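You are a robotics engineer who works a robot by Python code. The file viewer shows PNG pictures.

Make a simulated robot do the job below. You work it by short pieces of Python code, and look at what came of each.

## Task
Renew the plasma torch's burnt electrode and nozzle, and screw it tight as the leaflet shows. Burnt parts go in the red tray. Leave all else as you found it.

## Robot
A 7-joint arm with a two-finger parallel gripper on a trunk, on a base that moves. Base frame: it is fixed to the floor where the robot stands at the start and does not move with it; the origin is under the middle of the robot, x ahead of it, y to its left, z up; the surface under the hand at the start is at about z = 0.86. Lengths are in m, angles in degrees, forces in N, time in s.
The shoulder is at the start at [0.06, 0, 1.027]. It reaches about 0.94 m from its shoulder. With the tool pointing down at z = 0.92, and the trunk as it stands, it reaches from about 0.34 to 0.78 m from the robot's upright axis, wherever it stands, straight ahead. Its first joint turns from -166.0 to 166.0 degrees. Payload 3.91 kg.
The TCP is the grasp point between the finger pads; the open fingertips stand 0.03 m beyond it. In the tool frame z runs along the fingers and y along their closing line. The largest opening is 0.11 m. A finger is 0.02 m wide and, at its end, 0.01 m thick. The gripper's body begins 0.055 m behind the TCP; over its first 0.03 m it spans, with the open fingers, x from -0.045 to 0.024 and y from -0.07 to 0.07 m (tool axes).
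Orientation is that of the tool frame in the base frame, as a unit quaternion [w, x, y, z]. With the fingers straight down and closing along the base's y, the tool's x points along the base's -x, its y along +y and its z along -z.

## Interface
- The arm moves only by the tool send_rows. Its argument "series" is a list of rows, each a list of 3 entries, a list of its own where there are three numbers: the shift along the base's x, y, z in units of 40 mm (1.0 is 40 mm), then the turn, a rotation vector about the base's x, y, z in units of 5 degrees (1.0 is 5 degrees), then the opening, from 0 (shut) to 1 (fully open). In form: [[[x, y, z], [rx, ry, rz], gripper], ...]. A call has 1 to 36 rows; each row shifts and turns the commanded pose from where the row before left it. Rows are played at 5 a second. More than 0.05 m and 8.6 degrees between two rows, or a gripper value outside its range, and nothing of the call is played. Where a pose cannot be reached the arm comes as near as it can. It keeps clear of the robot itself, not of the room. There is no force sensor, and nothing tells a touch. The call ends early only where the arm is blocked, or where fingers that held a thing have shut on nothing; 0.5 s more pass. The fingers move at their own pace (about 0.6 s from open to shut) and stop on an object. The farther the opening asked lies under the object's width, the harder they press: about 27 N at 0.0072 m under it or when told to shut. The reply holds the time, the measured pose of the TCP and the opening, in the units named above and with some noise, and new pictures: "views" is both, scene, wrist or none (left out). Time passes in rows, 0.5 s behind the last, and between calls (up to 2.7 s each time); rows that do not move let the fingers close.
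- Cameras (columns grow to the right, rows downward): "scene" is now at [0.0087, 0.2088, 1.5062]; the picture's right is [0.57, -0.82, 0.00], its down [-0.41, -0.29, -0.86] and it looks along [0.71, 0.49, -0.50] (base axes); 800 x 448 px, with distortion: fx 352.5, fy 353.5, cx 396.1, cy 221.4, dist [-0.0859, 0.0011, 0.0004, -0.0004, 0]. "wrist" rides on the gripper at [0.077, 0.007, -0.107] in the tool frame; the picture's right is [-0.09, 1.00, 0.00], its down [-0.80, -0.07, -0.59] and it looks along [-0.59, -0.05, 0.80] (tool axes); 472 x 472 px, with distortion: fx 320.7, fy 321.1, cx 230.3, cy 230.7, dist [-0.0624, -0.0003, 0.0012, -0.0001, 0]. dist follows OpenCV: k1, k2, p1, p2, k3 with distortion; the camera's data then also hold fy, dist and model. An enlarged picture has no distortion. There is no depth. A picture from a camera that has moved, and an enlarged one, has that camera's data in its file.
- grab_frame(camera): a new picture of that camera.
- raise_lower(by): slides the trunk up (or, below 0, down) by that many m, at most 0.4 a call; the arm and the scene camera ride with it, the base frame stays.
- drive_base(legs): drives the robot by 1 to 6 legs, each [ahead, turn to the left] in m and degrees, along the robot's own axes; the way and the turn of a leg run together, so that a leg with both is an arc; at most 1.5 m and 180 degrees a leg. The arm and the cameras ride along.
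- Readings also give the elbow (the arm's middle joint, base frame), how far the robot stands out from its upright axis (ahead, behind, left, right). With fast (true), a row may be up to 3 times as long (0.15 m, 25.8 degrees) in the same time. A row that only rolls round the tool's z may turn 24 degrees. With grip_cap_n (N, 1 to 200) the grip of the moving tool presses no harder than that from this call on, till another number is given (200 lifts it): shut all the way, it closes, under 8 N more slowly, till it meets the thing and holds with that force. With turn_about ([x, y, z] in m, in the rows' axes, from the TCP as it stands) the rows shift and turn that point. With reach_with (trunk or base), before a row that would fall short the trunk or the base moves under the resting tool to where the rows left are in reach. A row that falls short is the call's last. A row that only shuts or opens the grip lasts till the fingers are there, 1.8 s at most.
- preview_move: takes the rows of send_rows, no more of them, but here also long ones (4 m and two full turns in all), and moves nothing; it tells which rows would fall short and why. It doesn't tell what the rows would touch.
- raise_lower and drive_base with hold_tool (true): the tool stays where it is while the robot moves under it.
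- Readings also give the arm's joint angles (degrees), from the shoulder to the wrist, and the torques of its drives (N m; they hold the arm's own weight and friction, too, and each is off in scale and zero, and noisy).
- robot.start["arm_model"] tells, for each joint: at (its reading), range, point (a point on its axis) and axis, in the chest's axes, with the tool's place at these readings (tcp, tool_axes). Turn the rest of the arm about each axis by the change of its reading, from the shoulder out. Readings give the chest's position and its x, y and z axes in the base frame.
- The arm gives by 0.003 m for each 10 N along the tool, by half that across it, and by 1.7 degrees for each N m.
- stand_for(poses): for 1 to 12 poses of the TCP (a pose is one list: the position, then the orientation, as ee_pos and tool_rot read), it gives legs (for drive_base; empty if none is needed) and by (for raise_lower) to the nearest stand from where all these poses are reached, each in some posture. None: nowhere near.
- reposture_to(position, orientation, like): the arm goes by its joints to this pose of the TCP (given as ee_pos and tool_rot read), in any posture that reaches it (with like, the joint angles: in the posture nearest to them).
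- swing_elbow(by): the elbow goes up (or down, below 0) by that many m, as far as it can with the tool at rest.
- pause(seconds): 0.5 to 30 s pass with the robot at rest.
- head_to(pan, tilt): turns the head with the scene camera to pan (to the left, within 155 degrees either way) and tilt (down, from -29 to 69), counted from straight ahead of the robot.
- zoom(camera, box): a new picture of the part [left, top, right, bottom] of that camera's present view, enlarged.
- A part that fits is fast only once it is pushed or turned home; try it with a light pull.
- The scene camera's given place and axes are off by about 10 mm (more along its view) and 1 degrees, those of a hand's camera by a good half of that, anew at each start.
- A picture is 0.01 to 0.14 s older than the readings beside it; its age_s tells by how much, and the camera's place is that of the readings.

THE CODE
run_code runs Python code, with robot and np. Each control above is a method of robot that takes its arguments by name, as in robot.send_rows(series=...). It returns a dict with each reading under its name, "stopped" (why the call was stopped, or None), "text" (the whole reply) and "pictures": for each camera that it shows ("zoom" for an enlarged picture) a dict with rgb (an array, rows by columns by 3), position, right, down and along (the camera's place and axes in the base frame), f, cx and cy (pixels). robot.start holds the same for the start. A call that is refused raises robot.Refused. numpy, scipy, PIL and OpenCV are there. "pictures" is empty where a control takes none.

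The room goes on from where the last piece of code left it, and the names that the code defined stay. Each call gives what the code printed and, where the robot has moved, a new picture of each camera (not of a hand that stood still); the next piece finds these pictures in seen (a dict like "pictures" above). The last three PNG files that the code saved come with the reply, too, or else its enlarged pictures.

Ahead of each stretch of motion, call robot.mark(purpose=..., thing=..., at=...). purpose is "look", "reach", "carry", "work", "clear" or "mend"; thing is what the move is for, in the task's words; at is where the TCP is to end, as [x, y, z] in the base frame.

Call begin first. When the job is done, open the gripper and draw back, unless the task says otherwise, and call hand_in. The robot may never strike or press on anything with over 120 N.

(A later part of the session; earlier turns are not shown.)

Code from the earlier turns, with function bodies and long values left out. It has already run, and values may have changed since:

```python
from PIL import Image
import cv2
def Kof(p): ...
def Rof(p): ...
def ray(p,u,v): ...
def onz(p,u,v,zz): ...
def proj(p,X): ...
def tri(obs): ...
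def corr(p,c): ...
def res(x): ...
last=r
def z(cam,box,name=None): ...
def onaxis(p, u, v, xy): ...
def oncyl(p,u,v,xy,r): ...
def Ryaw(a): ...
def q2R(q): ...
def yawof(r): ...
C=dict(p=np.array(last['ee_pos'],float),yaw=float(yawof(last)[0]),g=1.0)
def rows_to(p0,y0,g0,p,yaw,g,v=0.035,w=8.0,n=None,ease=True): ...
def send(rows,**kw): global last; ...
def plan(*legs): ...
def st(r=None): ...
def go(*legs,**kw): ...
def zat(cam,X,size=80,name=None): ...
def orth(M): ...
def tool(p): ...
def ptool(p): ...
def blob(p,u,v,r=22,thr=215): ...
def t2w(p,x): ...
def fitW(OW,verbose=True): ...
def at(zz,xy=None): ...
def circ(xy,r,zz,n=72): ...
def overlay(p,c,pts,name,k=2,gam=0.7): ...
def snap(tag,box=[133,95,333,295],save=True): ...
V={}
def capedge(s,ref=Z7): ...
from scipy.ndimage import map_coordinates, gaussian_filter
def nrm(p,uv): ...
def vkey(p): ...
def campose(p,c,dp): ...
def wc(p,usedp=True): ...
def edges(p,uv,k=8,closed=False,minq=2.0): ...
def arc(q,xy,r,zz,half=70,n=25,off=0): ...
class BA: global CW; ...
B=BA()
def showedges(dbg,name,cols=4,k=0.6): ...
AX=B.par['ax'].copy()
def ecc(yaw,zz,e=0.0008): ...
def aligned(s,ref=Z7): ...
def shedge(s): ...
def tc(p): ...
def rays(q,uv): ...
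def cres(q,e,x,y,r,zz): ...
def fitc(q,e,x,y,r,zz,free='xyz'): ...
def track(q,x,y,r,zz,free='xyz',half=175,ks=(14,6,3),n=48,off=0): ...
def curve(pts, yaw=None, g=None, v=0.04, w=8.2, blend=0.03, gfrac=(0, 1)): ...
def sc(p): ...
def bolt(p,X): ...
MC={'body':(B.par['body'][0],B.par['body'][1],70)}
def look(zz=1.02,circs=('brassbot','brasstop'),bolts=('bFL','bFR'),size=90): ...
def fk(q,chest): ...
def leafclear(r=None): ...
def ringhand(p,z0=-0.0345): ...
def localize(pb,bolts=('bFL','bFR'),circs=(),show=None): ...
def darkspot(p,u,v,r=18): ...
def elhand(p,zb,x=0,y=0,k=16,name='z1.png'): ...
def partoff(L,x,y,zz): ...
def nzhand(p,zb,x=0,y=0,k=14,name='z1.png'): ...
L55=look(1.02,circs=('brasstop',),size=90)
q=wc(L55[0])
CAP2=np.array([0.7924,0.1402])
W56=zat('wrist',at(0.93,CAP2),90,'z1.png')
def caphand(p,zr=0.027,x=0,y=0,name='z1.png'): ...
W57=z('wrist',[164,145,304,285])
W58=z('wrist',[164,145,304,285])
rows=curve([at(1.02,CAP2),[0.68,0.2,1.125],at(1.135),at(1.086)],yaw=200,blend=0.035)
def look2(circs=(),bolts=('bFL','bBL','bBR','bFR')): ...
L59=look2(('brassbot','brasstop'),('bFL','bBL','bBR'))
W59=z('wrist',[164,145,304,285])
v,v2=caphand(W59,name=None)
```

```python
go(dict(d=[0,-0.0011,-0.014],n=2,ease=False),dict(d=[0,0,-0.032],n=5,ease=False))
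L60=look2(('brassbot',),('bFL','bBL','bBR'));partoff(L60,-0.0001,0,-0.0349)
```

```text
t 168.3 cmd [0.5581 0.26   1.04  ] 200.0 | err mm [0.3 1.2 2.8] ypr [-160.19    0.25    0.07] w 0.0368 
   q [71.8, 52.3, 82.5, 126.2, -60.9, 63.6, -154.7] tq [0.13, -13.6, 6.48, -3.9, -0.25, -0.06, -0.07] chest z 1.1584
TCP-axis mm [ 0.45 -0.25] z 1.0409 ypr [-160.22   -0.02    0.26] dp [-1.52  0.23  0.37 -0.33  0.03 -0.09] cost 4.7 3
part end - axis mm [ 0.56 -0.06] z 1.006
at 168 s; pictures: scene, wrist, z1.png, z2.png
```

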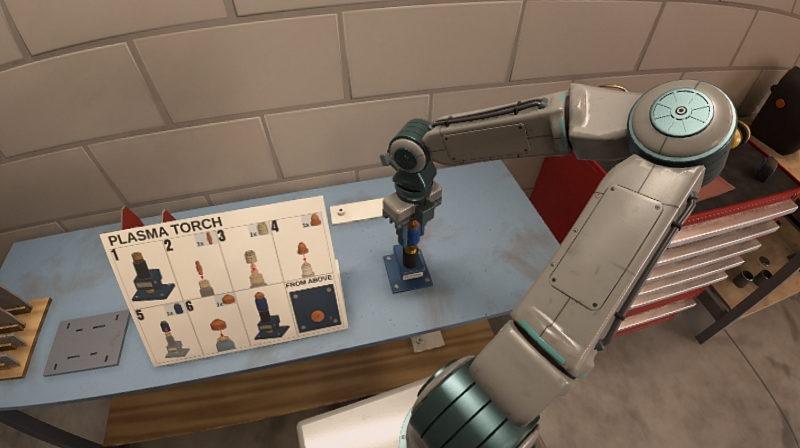

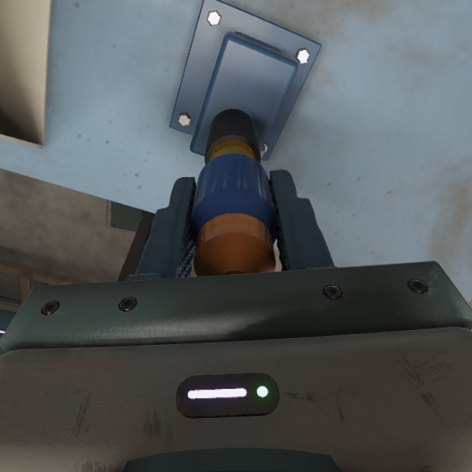

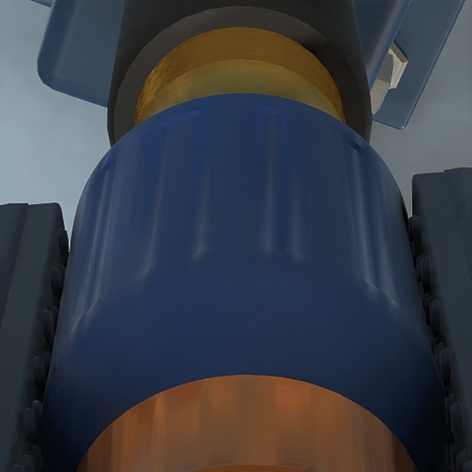

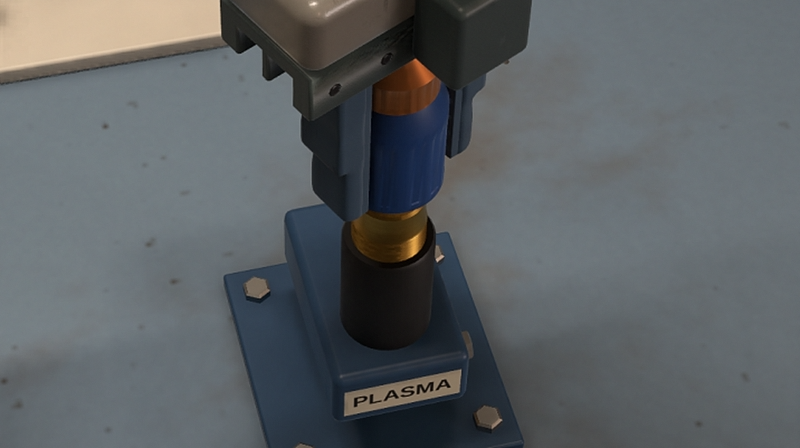

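```python
go(dict(d=[-0.0003,0.0004,-0.005],n=2,ease=False),dict(d=[0,0,-0.009],n=4,ease=False))
L61=look2((),('bFL','bBL','bBR'));partoff(L61,-0.0001,0,-0.0349)
W61=z('wrist',[164,145,304,285]);v,v2=caphand(W61,name=None);print(shedge(L61[2]))
```

```text
t 169.9 cmd [0.5578 0.2604 1.026 ] 200.0 | err mm [1.  0.9 1.9] ypr [-160.19    0.23   -0.04] w 0.0368 
   q [70.8, 53.0, 80.4, 126.9, -62.8, 62.2, -153.7] tq [0.13, -13.74, 6.99, -3.47, -0.19, -0.09, 0.03] chest z 1.1584
TCP-axis mm [-0.08 -0.27] z 1.027 ypr [-160.24   -0.01    0.15] dp [-1.72  0.12  0.5   0.13  0.01  0.08] cost 4.4 3
part end - axis mm [ 0.03 -0.14] z 0.9921
rim [ 0.0207  0.1095 15.6457 27.1969] 0.22
lower edge [ -0.1032  -0.0364  19.08   -33.5031] 0.17
142.46
at 170 s; pictures: scene, wrist, z1.png, z2.png
```

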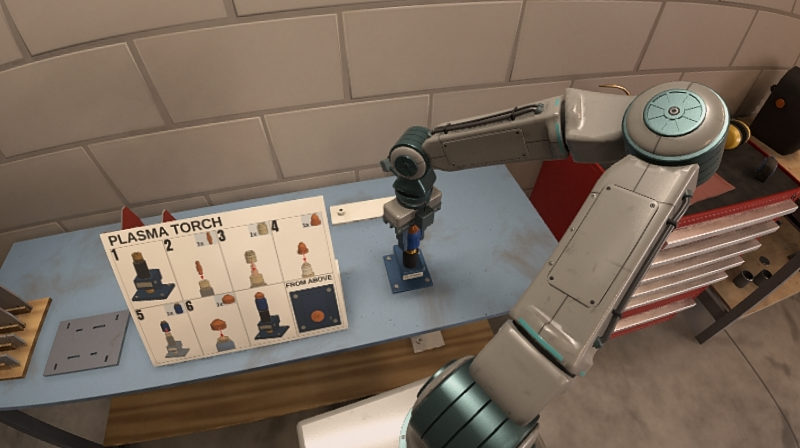

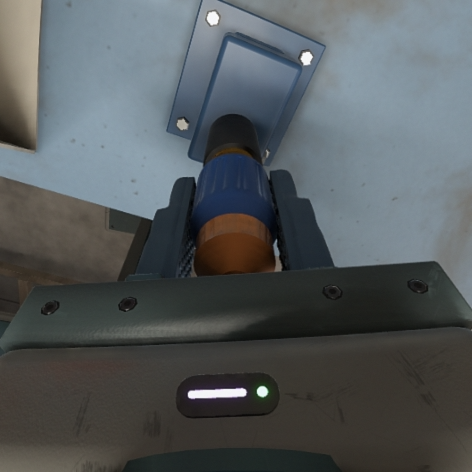

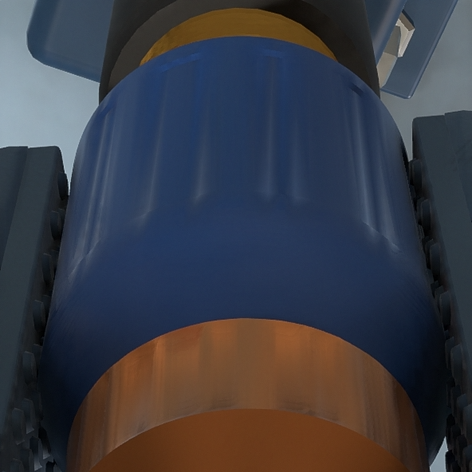

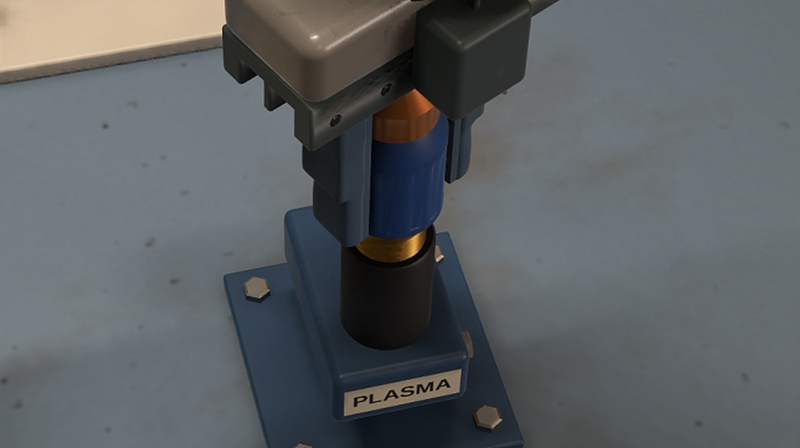

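```python
go(dict(d=[0,0.0002,-0.0105],n=5,ease=False))
L62=look2((),('bFL','bBL','bBR'));partoff(L62,-0.0001,0,-0.0349)
W62=z('wrist',[164,145,304,285]);v,v2=caphand(W62,name=None);print(shedge(L62[2]))
```

```text
t 171.1 cmd [0.5578 0.2606 1.0155] 200.0 | err mm [-0.3  0.5  4.1] ypr [-160.19    0.34   -0.06] w 0.0368 
   q [70.0, 53.5, 78.9, 127.1, -64.0, 61.3, -152.9] tq [0.19, -12.15, 5.74, -2.71, -0.13, -0.53, 0.03] chest z 1.1586
TCP-axis mm [ 0.18 -0.09] z 1.0187 ypr [-160.25    0.1     0.12] dp [-0.85  0.45 -0.01  0.09 -0.01  0.01] cost 2.5 3
part end - axis mm [0.21 0.02] z 0.9838
rim [ 0.1348 -0.0289 15.6457 27.1438] 0.09
lower edge [ -0.1377   0.0602  19.08   -33.5562] 0.07
160.37
at 171 s; pictures: scene, wrist, z1.png, z2.png
```

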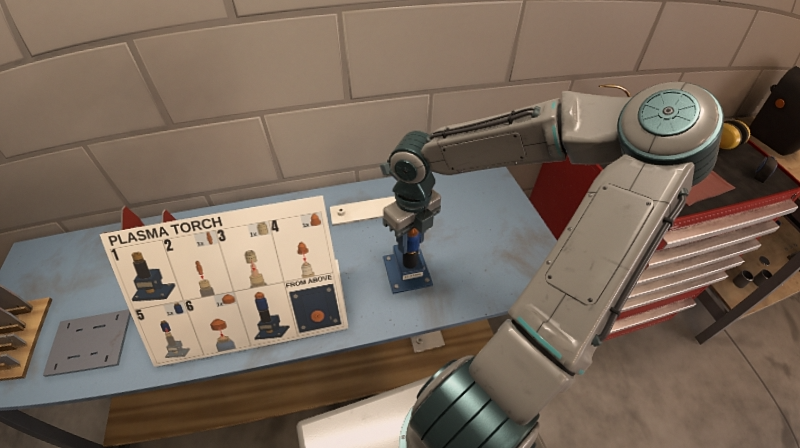

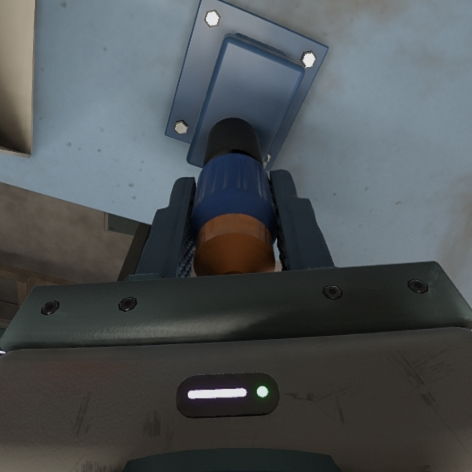

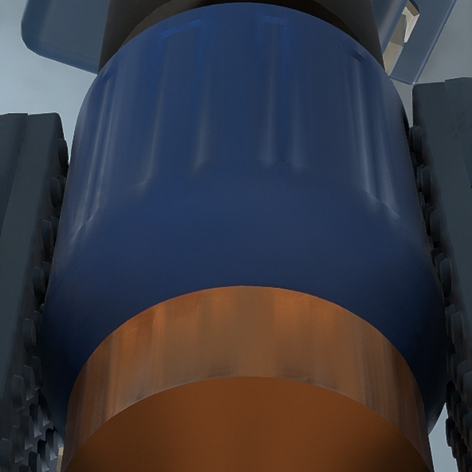

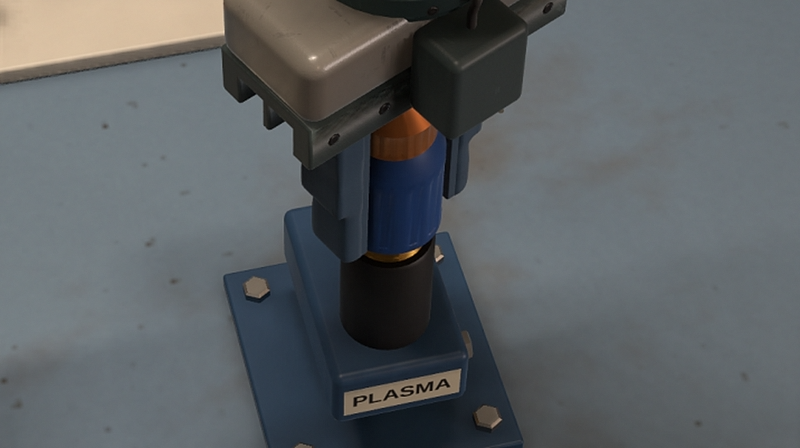

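```python
robot.mark(purpose='work',thing='blue retaining cap with shield',at=at(1.0123))
go(dict(yaw=170,n=3,p=[AX[0],AX[1],1.0158]),dict(yaw=-165,w=20,p=at(1.015),ease=False))
snap('s1');print(shedge(V['s1'][2]),capedge(V['s1'][2]))
v,v2=caphand(z('wrist',[164,145,304,285]),name=None)
```

```text
t 175.5 cmd [0.5581 0.2611 1.015 ] -165.0 | err mm [0.7 0.7 2.6] ypr [-165.05    0.24    0.08] w 0.0368 
   q [9.0, 20.7, -2.1, 127.2, 1.4, 32.3, 153.2] tq [0.35, -13.79, -0.65, -5.64, -0.06, -0.16, -0.03] chest z 1.1576
s1 (array([0.5589, 0.2606, 1.0171]), array([-165.0978,    0.0289,    0.0686]))
162.72 (np.float64(255.05), np.float64(0.97974))
rim [ 0.1103 -0.0508 15.6457 27.1022] 0.2
lower edge [ -0.1681   0.0594  19.08   -33.5978] 0.01
at 176 s; pictures: scene, wrist, z1.png, z2.png
```

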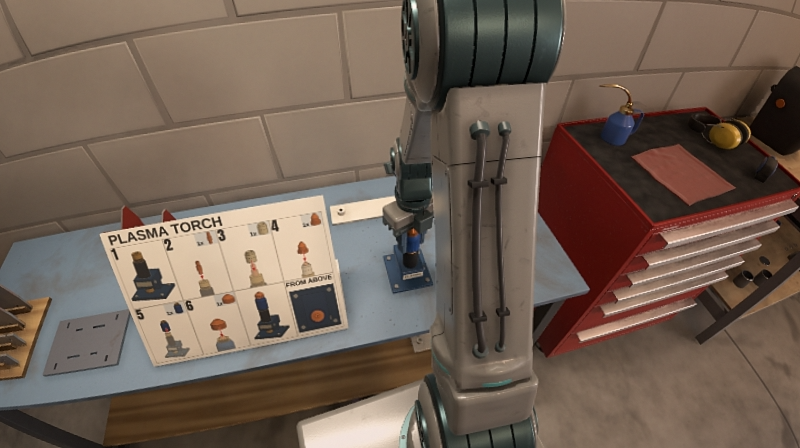

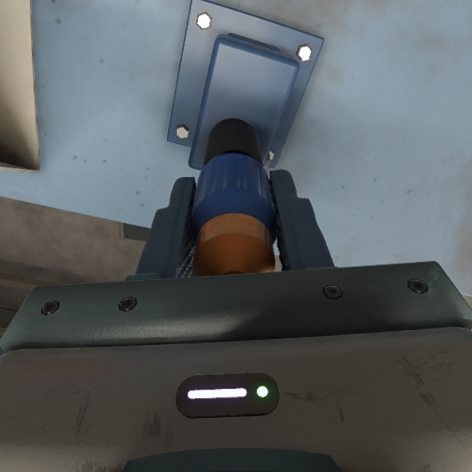

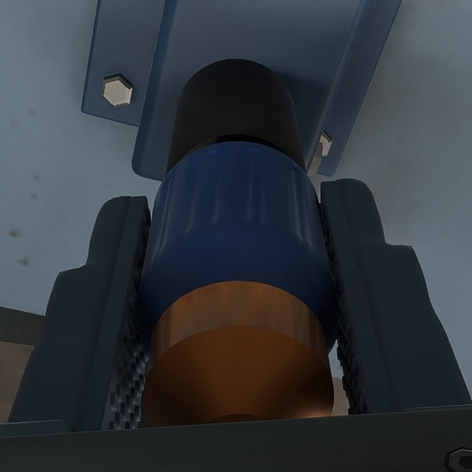

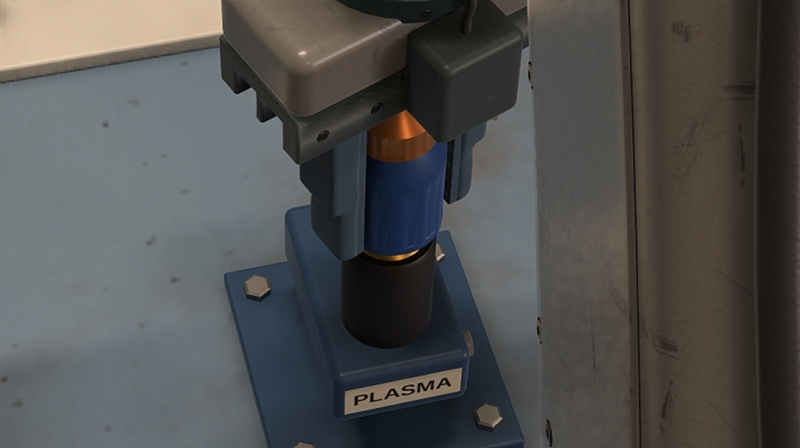

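```python
def stroke(z0,tag,y0=200,y1=-170):
    go(dict(g=0.47,n=1),dict(p=at(z0),yaw=y0,w=23,ease=False))
    v,v2=caphand(z('wrist',[164,145,304,285]),name=None)
    go(dict(g=0,n=1),dict(yaw=y1,w=21,p=at(z0-0.0003-0.0015*(y0-y1)/360),ease=False))
    snap(tag);print(shedge(V[tag][2]),capedge(V[tag][2]))
stroke(1.0165,'s2')
assert 164.5<shedge(V['s2'][2])<167
stroke(1.015,'s3')
```

```text
t 179.7 cmd [0.5581 0.2611 1.0165] 200.0 | err mm [-0.5  1.2  2.8] ypr [-159.85   -0.11    0.02] w 0.0512 
   q [70.3, 53.8, 79.4, 127.4, -64.6, 61.5, -152.8] tq [-0.43, -14.15, 5.87, -3.95, -0.03, -0.07, -0.03] chest z 1.1577
rim [-0.2899  0.3751 15.6457 26.3021] 0.03
lower edge [ -0.313    0.2703  19.08   -34.3979] 0.04
t 184.1 cmd [0.5581 0.2611 1.0147] -170.0 | err mm [0.2 0.5 2.9] ypr [-170.24   -0.12   -0.1 ] w 0.0371 
   q [9.7, 20.7, -1.2, 127.4, 0.6, 31.8, 159.2] tq [0.65, -14.32, -0.46, -5.06, -0.07, -0.33, -0.06] chest z 1.1577
s2 (array([0.559 , 0.2609, 1.0161]), array([-170.3324,   -0.2213,   -0.1851]))
165.66 (np.float64(256.96), np.float64(0.97861))
t 188.6 cmd [0.5581 0.2611 1.015 ] 200.0 | err mm [0.5 0.9 2.5] ypr [-160.3    -0.13   -0.09] w 0.0521 
   q [70.0, 54.0, 79.2, 127.3, -64.9, 61.4, -152.2] tq [-0.21, -14.32, 6.33, -4.27, -0.1, -0.12, -0.12] chest z 1.1577
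rim [ 0.5349 -0.112  15.6457 25.5637] 0.04
lower edge [  0.5333  -0.1432  19.08   -35.1363] 0.02
t 193.0 cmd [0.5581 0.2611 1.0132] -170.0 | err mm [0.4 0.7 2.5] ypr [-170.6    -0.11    0.01] w 0.0377 
   q [9.2, 20.9, -1.7, 127.4, 1.1, 31.7, 159.0] tq [-0.4, -12.01, -1.17, -3.65, 0.0, 0.49, 0.01] chest z 1.1579
s3 (array([0.5591, 0.2616, 1.0156]), array([-170.6758,   -0.1303,   -0.012 ]))
168.67 (np.float64(261.28), np.float64(0.97602))
at 193 s; pictures: scene, wrist, z1.png, z2.png
```

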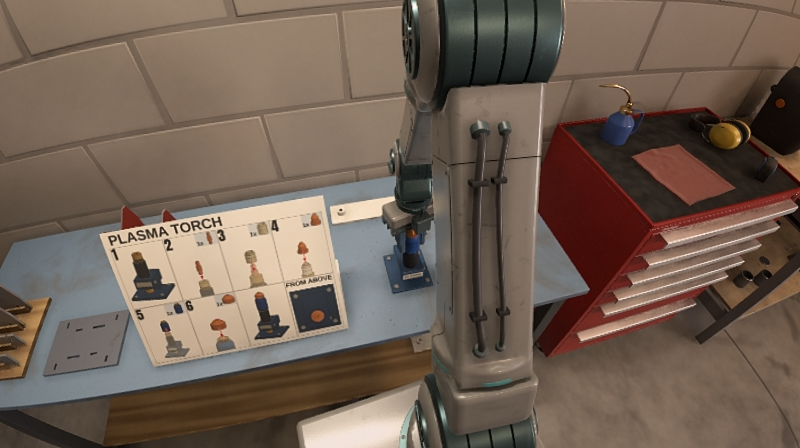

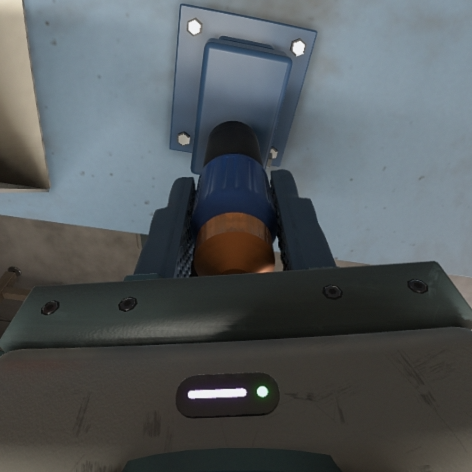

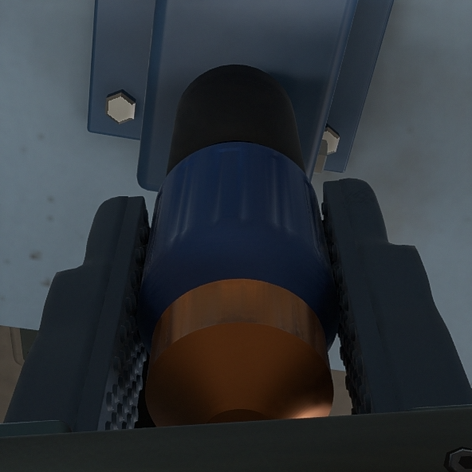

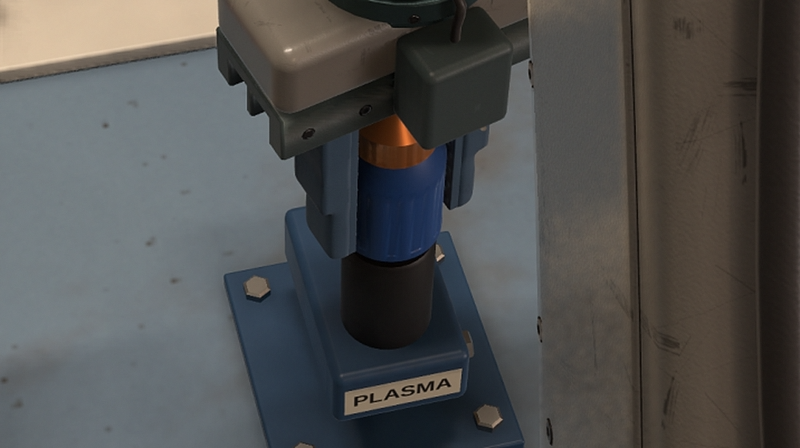

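```python
stroke(1.0135,'s4',205,-85)
def tq():return last['joint torques'][6]
for i in range(6):
    send(plan(dict(yaw=C['yaw']-12,n=2)))
    lag=(yawof(last)[0]-C['yaw']+180)%360-180
    print(round(C['yaw'],1),'lag',round(lag,2),'tq',last['joint torques'],'w',last['gripper_width'])
    if tq()>0.18 or lag>0.8:break
snap('s5');print(capedge(V['s5'][2]))
```

```text
t 197.4 cmd [0.5581 0.2611 1.0135] 205.0 | err mm [0.8 1.7 0.9] ypr [-155.18    0.09   -0.14] w 0.0517 
   q [69.9, 54.9, 79.6, 127.2, -65.4, 62.3, -156.8] tq [-0.37, -14.34, 6.46, -3.83, -0.05, -0.09, 0.01] chest z 1.1572
rim [ 1.3863  0.745  15.6457 26.5796] 0.24
lower edge [  1.2261   0.7096  19.08   -34.1204] 0.21
t 201.1 cmd [0.5581 0.2611 1.012 ] -85.0 | err mm [1.1 0.5 2.1] ypr [-85.22  -0.08  -0.08] w 0.0368 
   q [26.1, 22.1, 17.7, 127.5, -12.6, 31.9, 86.6] tq [-0.15, -13.64, 0.31, -5.03, -0.07, -0.04, 0.02] chest z 1.1572
s4 (array([0.5594, 0.2631, 1.0137]), array([-85.25  ,  -0.1056,  -0.0483]))
179.33 (np.float64(-0.8), np.float64(1.11202))
-97.0 lag -0.38 tq [-0.07, -13.79, -0.24, -4.95, -0.13, 0.01, -0.02] w 0.0368
-109.0 lag 0.04 tq [0.84, -13.83, -1.24, -4.8, -0.21, 0.2, 0.13] w 0.0368
-121.0 lag 0.08 tq [0.83, -14.12, -1.61, -5.01, -0.09, 0.16, 0.15] w 0.0368
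-133.0 lag 1.05 tq [0.36, -13.43, -0.77, -5.27, 0.42, 0.03, 0.74] w 0.0368
s5 (array([0.5586, 0.2611, 1.0129]), array([-132.0587,    0.1007,   -0.1311]))
(np.float64(263.68), np.float64(0.97458))
at 204 s; pictures: scene, wrist, z1.png, z2.png
```

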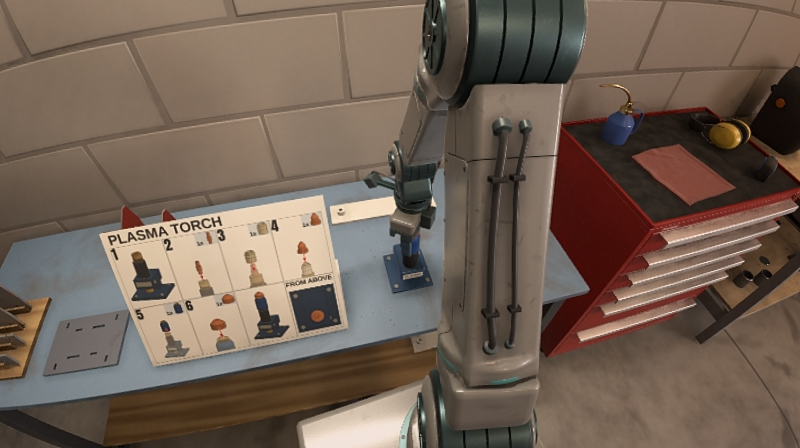

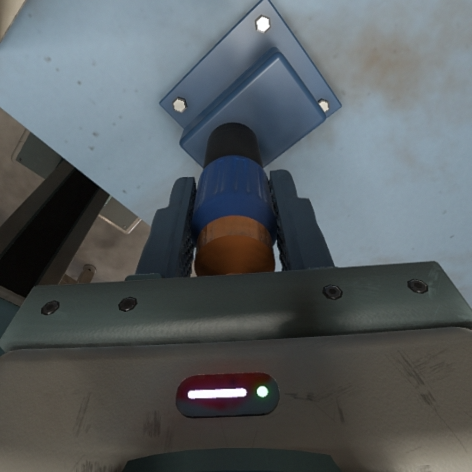

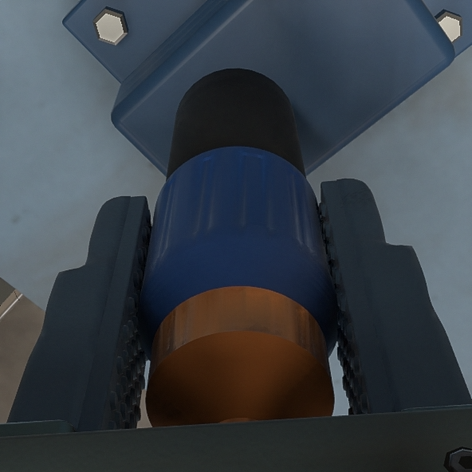

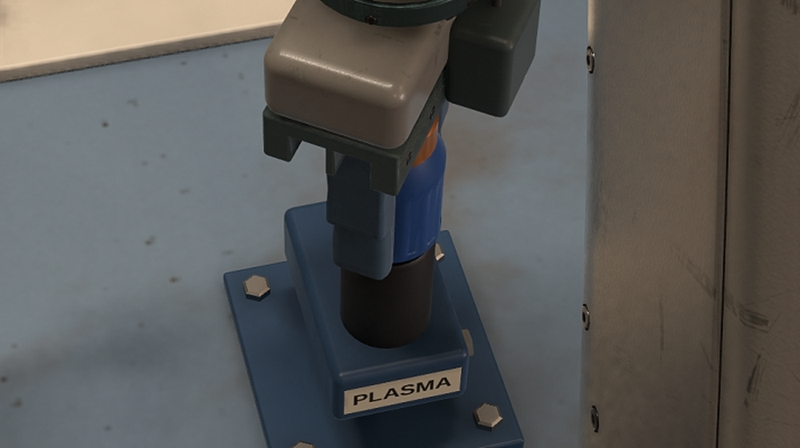

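```python
def ribs(p,zr,x,y):
    q=tc(p);a=np.radians(np.arange(-50,50.01,0.25))+np.pi;out=[]
    for zz in np.linspace(zr-0.052,zr-0.030,12):
        uv=proj(q,np.c_[x+0.019*np.cos(a),y+0.019*np.sin(a),np.full(len(a),zz)]);out.append(map_coordinates(p['rgb'].astype(float).sum(2),[uv[:,1],uv[:,0]],order=1))
    s=np.mean(out,0);return s-gaussian_filter(s,20)
def slip(p1,p2):
    r=[]
    for p in(p1,p2):
        v,m,e=track(tc(p),0.001,0,B.par['rim'][0],0.0266,'xyz',half=105,ks=(9,4,3));r.append(ribs(p,v[3],v[0],v[1]))
    sh=np.arange(-40,41);c=[np.corrcoef(r[0][45:-45],np.roll(r[1],-k)[45:-45])[0,1] for k in sh];return sh[np.argmax(c)]*0.25,round(max(c),2)
print('slip s4->s5',slip(V['s4'][0],V['s5'][0]))
go(dict(yaw=C['yaw']-5,n=3))
snap('s6');print(capedge(V['s6'][2]));print('slip s5->s6',slip(V['s5'][0],V['s6'][0]))
Image.fromarray(np.hstack([cv2.resize((255*(V[k][0]['rgb'][130:430,130:345]/255.)**0.6).astype(np.uint8),None,fx=2,fy=2,interpolation=cv2.INTER_CUBIC) for k in('s4','s5','s6')])).save('z1.png')
```

```text
slip s4->s5 (np.float64(0.5), np.float64(0.84))
t 205.1 cmd [0.5581 0.2611 1.012 ] -138.0 | err mm [ 2.  -0.5  1.6] ypr [-136.67   -0.11    0.04] w 0.037 
   q [15.9, 21.3, 5.9, 127.3, -3.8, 31.5, 129.7] tq [0.35, -13.92, -1.13, -5.45, 0.68, 0.03, 0.91] chest z 1.1566
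s6 (array([0.5596, 0.2622, 1.0134]), array([-136.7311,   -0.0636,    0.2103]))
(np.float64(263.73), np.float64(0.97454))
slip s5->s6 (np.float64(4.25), np.float64(0.93))
at 205 s; pictures: scene, wrist, z2.png, z1.png
```

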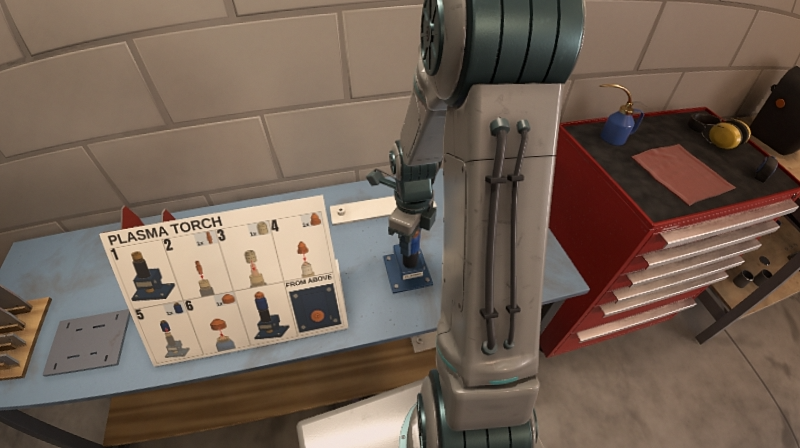

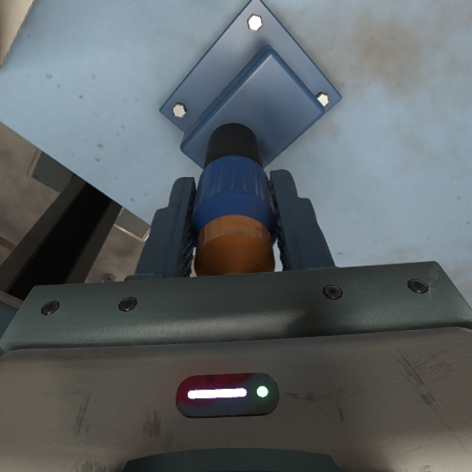

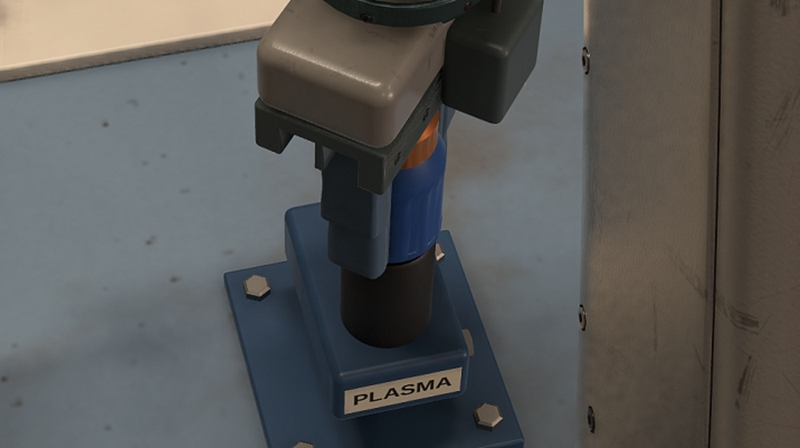

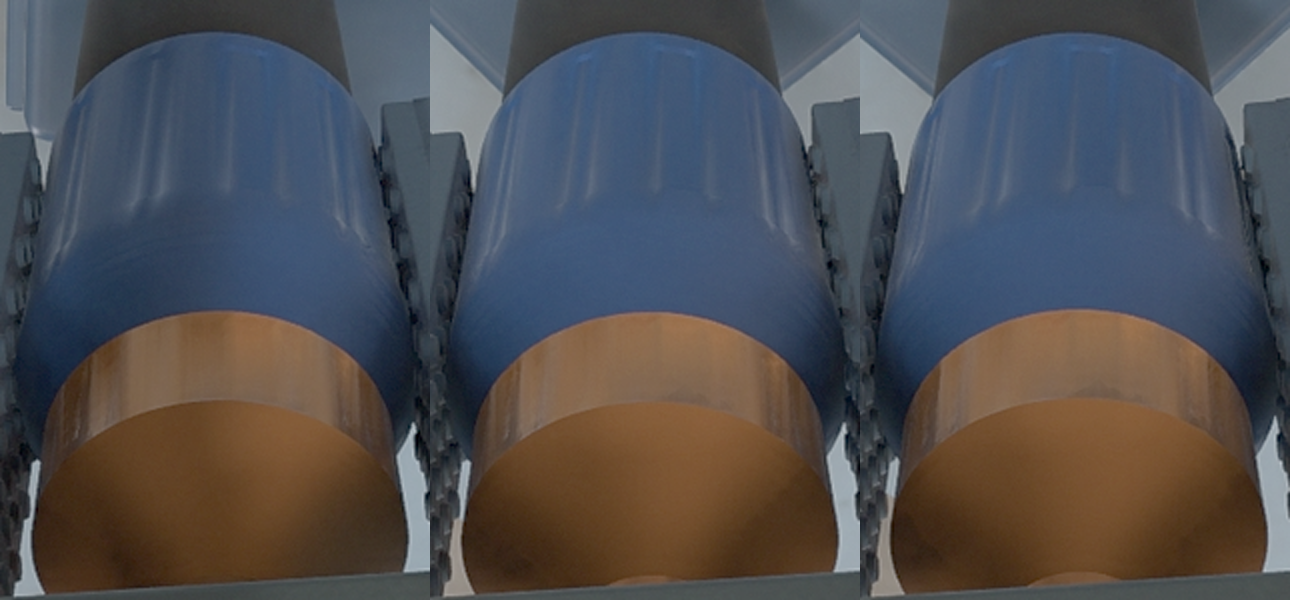

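```python
robot.mark(purpose='reach',thing='shield',at=at(1.059))
go(dict(g=0.45,n=1),dict(p=at(1.0592),yaw=-146,v=0.018))
W70=z('wrist',[164,125,304,265],'z0.png');print(track(tc(W70),0,0,B.par['rim'][0],-0.02,'xyz',ks=(12,4,3))[:2])
L70=look2((),('bFL','bBL'))
q=wc(W70);print('shield rim, world',track(q,*AX,*B.par['rim'],'xyz',ks=(8,4,3))[:2],'was',AX,B.par['rim'])
```

```text
t 206.8 cmd [0.5581 0.2611 1.0592] -146.0 | err mm [0.  1.1 0.8] ypr [-146.28   -0.44    0.13] w 0.0501 
   q [14.2, 15.2, 3.7, 125.7, -1.2, 38.8, 136.9] tq [-0.18, -12.04, -0.65, -6.35, -0.15, 0.01, -0.03] chest z 1.1566
(array([ 0.0002,  0.0006,  0.0156, -0.021 ]), np.float64(0.2190771067309415))
TCP-axis mm [-0.06  0.75] z 1.0606 ypr [-146.32   -0.35    0.11] dp [ 0.08 -0.57  0.18  0.01 -0.07  0.03] cost 3.9 2
shield rim, world (array([0.5582, 0.2611, 0.0156, 1.0393]), np.float64(0.04406536960479292)) was [0.5581 0.2611] [0.0156 1.0395]
at 207 s; pictures: scene, wrist, z0.png, z1.png, z2.png
```

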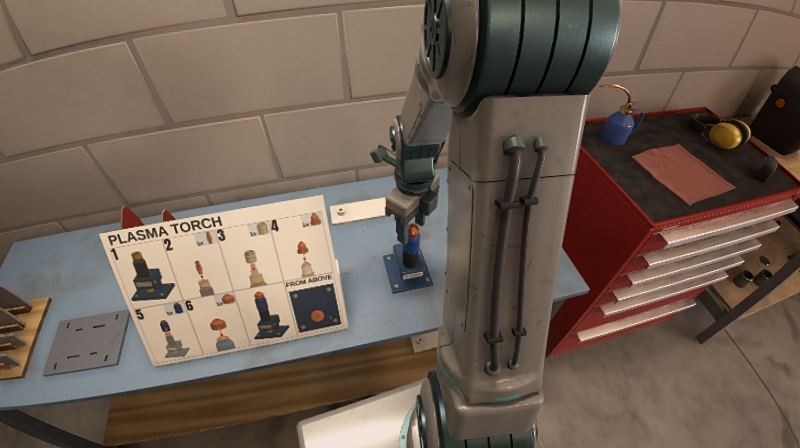

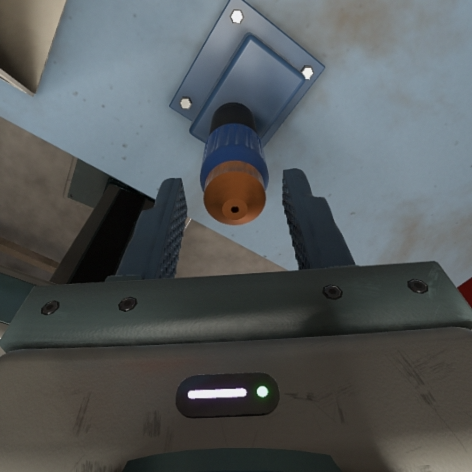

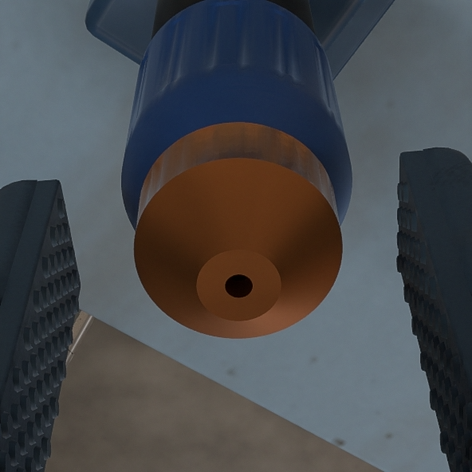

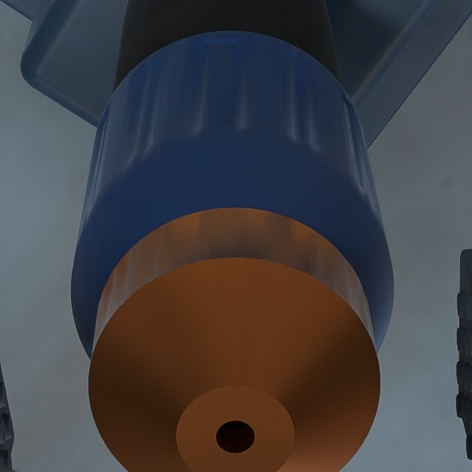

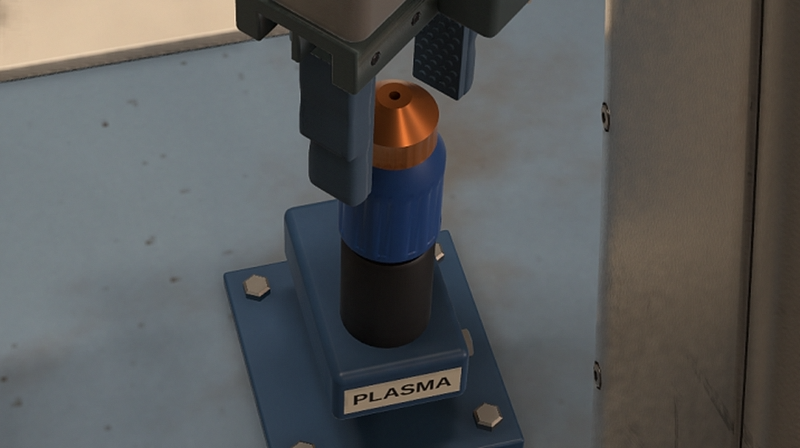

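```python
robot.mark(purpose='work',thing='shield',at=at(1.06))
go(dict(g=0,n=1),dict(yaw=-151,n=3))
W71=z('wrist',[164,125,304,265],'z0.png')
if tq()>0.35:
    go(dict(d=[0,0,0.004],n=3))
    L72=look2((),('bFL','bBL'));W72=z('wrist',[164,125,304,265],'z1.png')
    print('shield rim, world',track(wc(W72),*AX,*B.par['rim'],'xyz',ks=(8,4,3))[:2],capedge(L72[2]))
```

```text
t 208.1 cmd [0.5581 0.2611 1.0592] -151.0 | err mm [0.8 0.4 2. ] ypr [-150.82   -0.03   -0.11] w 0.03 
   q [13.1, 15.3, 2.6, 125.6, -1.1, 39.1, 141.4] tq [-0.38, -12.39, -0.62, -4.77, 0.16, 0.48, 0.11] chest z 1.1566
at 208 s; pictures: scene, wrist, z0.png
```

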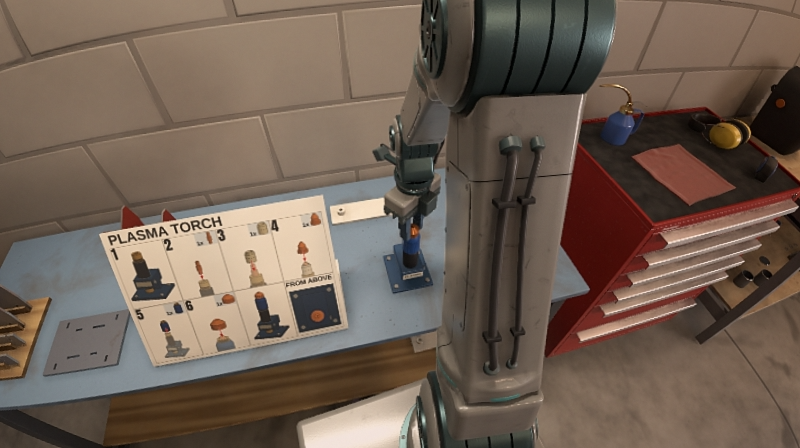

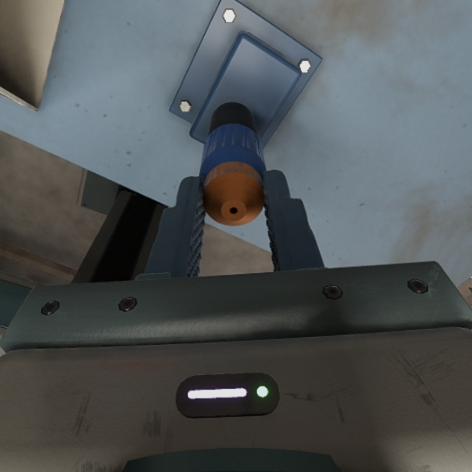

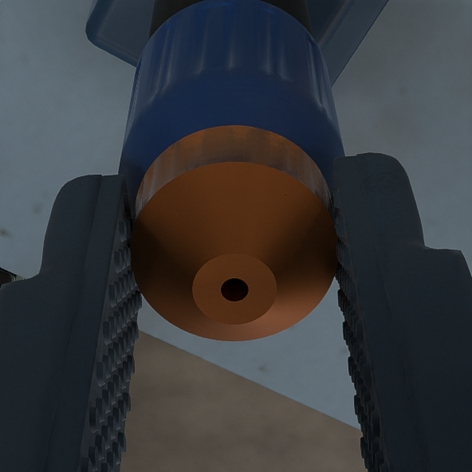

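```python
for i in range(4):
    send(plan(dict(yaw=C['yaw']-6,n=2)))
    lag=(yawof(last)[0]-C['yaw']+180)%360-180
    print(round(C['yaw'],1),'lag',round(lag,2),'tq',last['joint torques'],'w',last['gripper_width'],'q7',last['joint angles'][6])
    if tq()>0.45:break
W73=z('wrist',[164,125,304,265],'z0.png')
```

```text
-157.0 lag -0.04 tq [0.5, -12.35, -0.63, -5.78, 0.16, 0.08, 0.09] w 0.0295 q7 147.2
-163.0 lag 0.61 tq [-0.55, -12.35, -1.14, -5.96, 0.32, 0.1, 0.39] w 0.0296 q7 152.0
-169.0 lag 0.59 tq [-0.37, -13.61, -0.62, -5.16, 0.27, 0.52, 0.37] w 0.0299 q7 157.8
-175.0 lag 0.16 tq [-0.04, -12.45, -0.67, -5.8, 0.07, 0.01, 0.29] w 0.0301 q7 163.4
at 211 s; pictures: scene, wrist, z0.png
```

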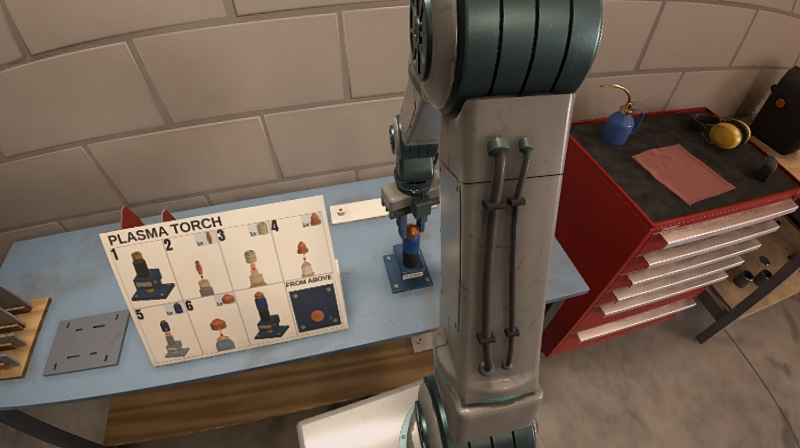

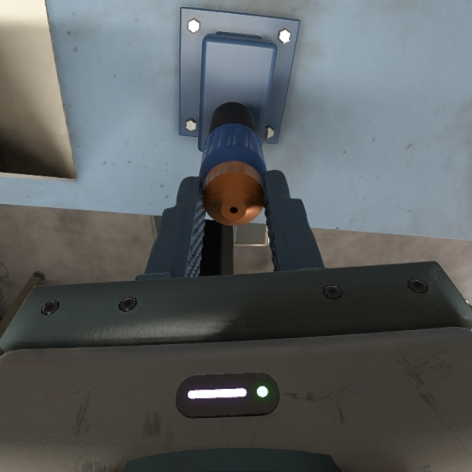

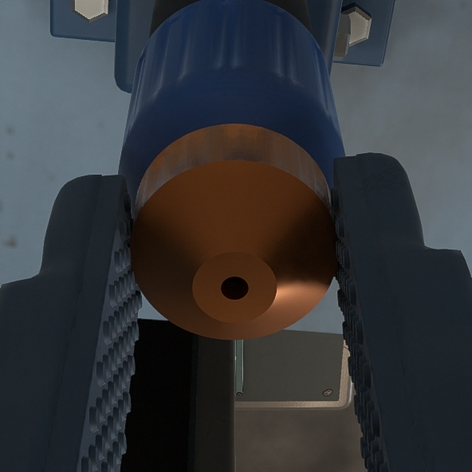

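```python
def unwrap(p,zr=-0.021):
    q=tc(p);v,m,e=track(q,0,0,B.par['rim'][0],zr,'xyz',ks=(12,4,3));yaw=ptool(p)[1][0]
    a=np.radians(np.arange(-50,90,0.125)-yaw);zs=np.linspace(v[3]-0.0125,v[3]+0.0005,60);rows=[]
    for zz in zs:
        uv=proj(q,np.c_[v[0]+v[2]*np.cos(a),v[1]+v[2]*np.sin(a),np.full(len(a),zz)]);rows.append(np.stack([map_coordinates(p['rgb'][:,:,c].astype(float),[uv[:,1],uv[:,0]],order=1) for c in range(3)],1))
    for zz in np.linspace(v[3]-0.05,v[3]-0.025,50):
        uv=proj(q,np.c_[v[0]+0.019*np.cos(a),v[1]+0.019*np.sin(a),np.full(len(a),zz)]);rows.append(np.stack([map_coordinates(p['rgb'][:,:,c].astype(float),[uv[:,1],uv[:,0]],order=1) for c in range(3)],1))
    im=np.array(rows);print(round(yaw,1),v*1e3)
    s=im[10:50].mean((0,2));s=(s-gaussian_filter(s,16));hp=np.clip(128+s*40,0,255)
    return np.vstack([np.clip(im*2.6,0,255),np.tile(hp[None,:,None],(30,1,3)),np.zeros((8,im.shape[1],3))]).astype(np.uint8)
Image.fromarray(np.vstack([unwrap(p) for p in(W70,W71,W73)])).save('z1.png')
Z73=z('scene',[375,210,450,285])
Image.fromarray(np.hstack([cv2.resize((255*(aligned(s)[70:200,340:455]/255.)**0.6).astype(np.uint8),None,fx=5,fy=5,interpolation=cv2.INTER_CUBIC) for s in(L70[2],Z73)])).save('z2.png')
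W73b=z('wrist',[194,150,274,230]);Image.fromarray(cv2.resize((255*(W73b['rgb']/255.)**0.6).astype(np.uint8),None,fx=2,fy=2,interpolation=cv2.INTER_CUBIC)).save('z3.png')
```

```text
-146.3 [  0.2258   0.6323  15.6457 -21.0227]
-150.8 [  0.6977   0.0148  15.6457 -20.9754]
-174.9 [  0.4599   0.0218  15.6457 -20.9657]
at 211 s; pictures: z1.png, z2.png, z3.png
```

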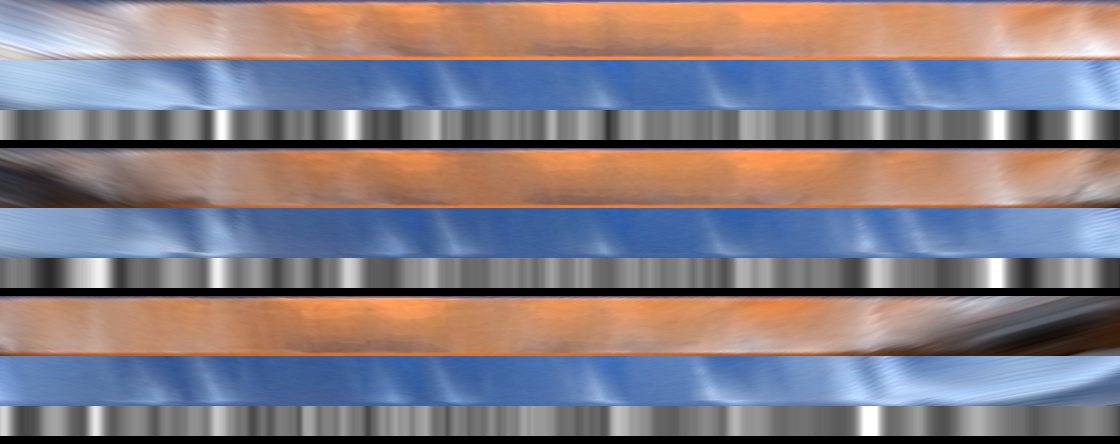

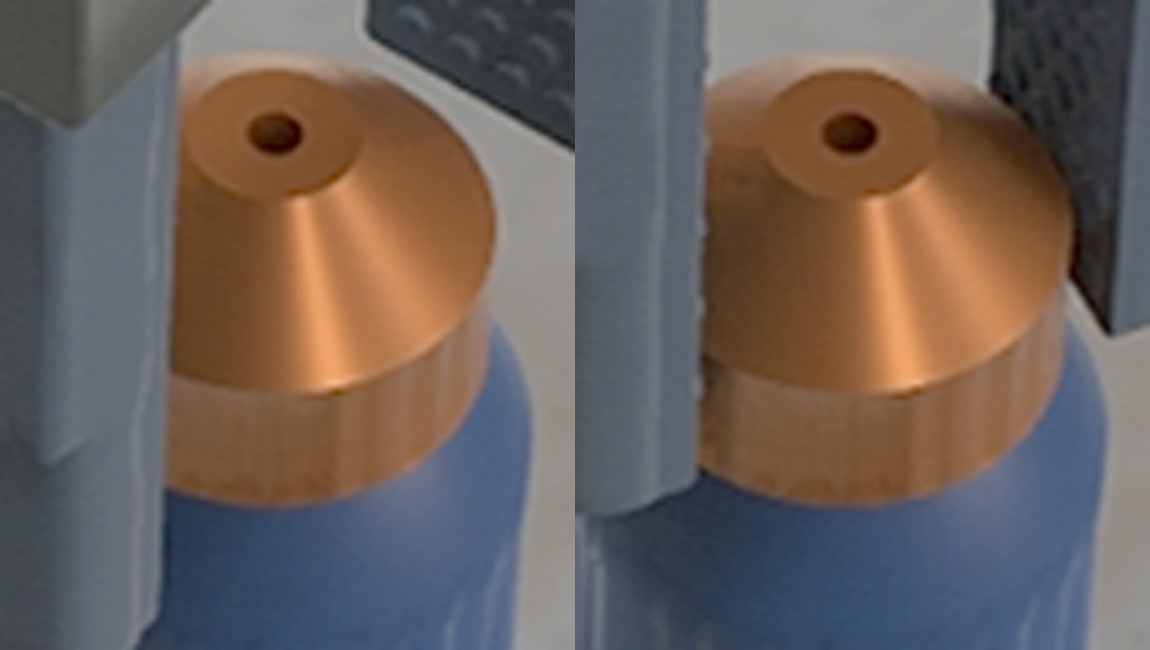

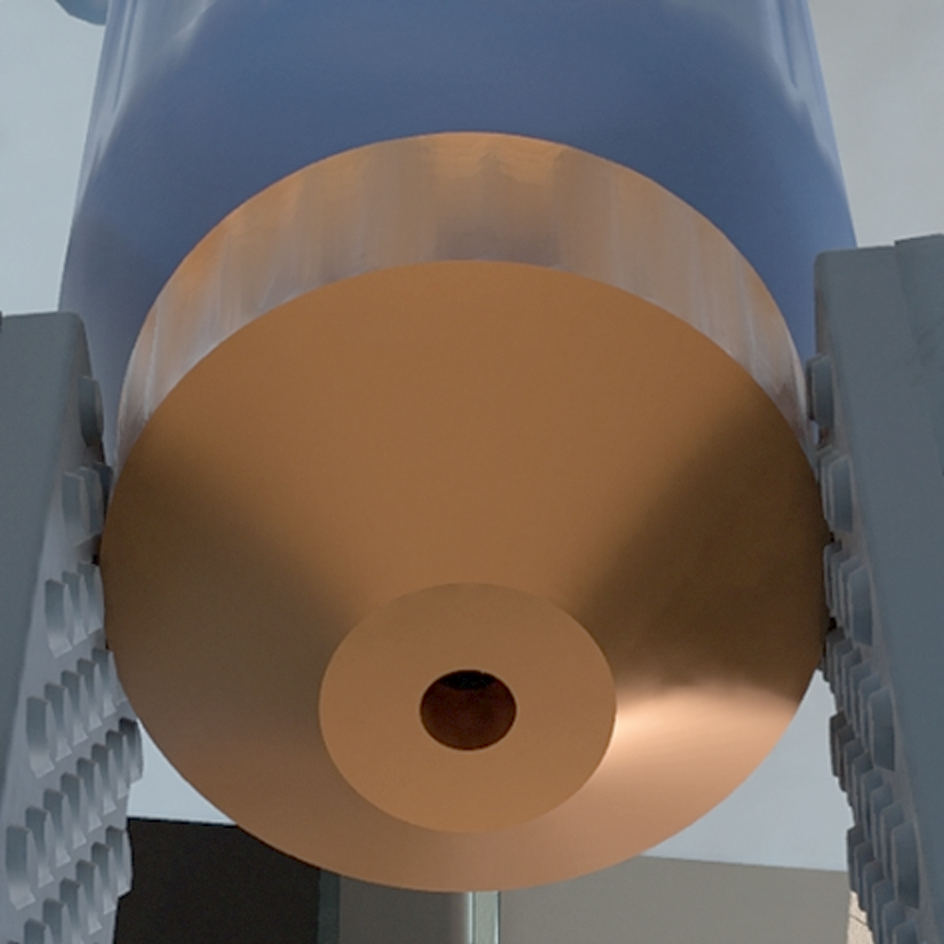

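```python
go(dict(d=[0,0,0.0042],n=3))
L74=look2((),('bFL','bBL','bBR'));W74=z('wrist',[164,125,304,265],'z1.png')
print('shield rim, world',track(wc(W74),*AX,*B.par['rim'],'xyz',ks=(8,4,3))[:2],capedge(L74[2]),shedge(L74[2]))
```

```text
t 211.7 cmd [0.5581 0.2611 1.0634] -175.0 | err mm [ 0.1  0.4 -2.6] ypr [-174.84   -0.01   -0.11] w 0.0301 
   q [8.4, 15.1, -2.6, 125.6, 1.0, 39.1, 163.5] tq [-0.24, -17.12, -0.94, -7.4, 0.21, 0.58, 0.28] chest z 1.1574
TCP-axis mm [0.5 0.1] z 1.0605 ypr [-174.93   -0.09   -0.04] dp [-0.39  0.3   0.22  0.14 -0.06  0.07] cost 1.6 3
shield rim, world (array([0.5581, 0.2611, 0.0156, 1.0395]), np.float64(0.043770489081705485)) (np.float64(263.55), np.float64(0.97465)) 171.08
at 212 s; pictures: scene, wrist, z2.png, z1.png
```

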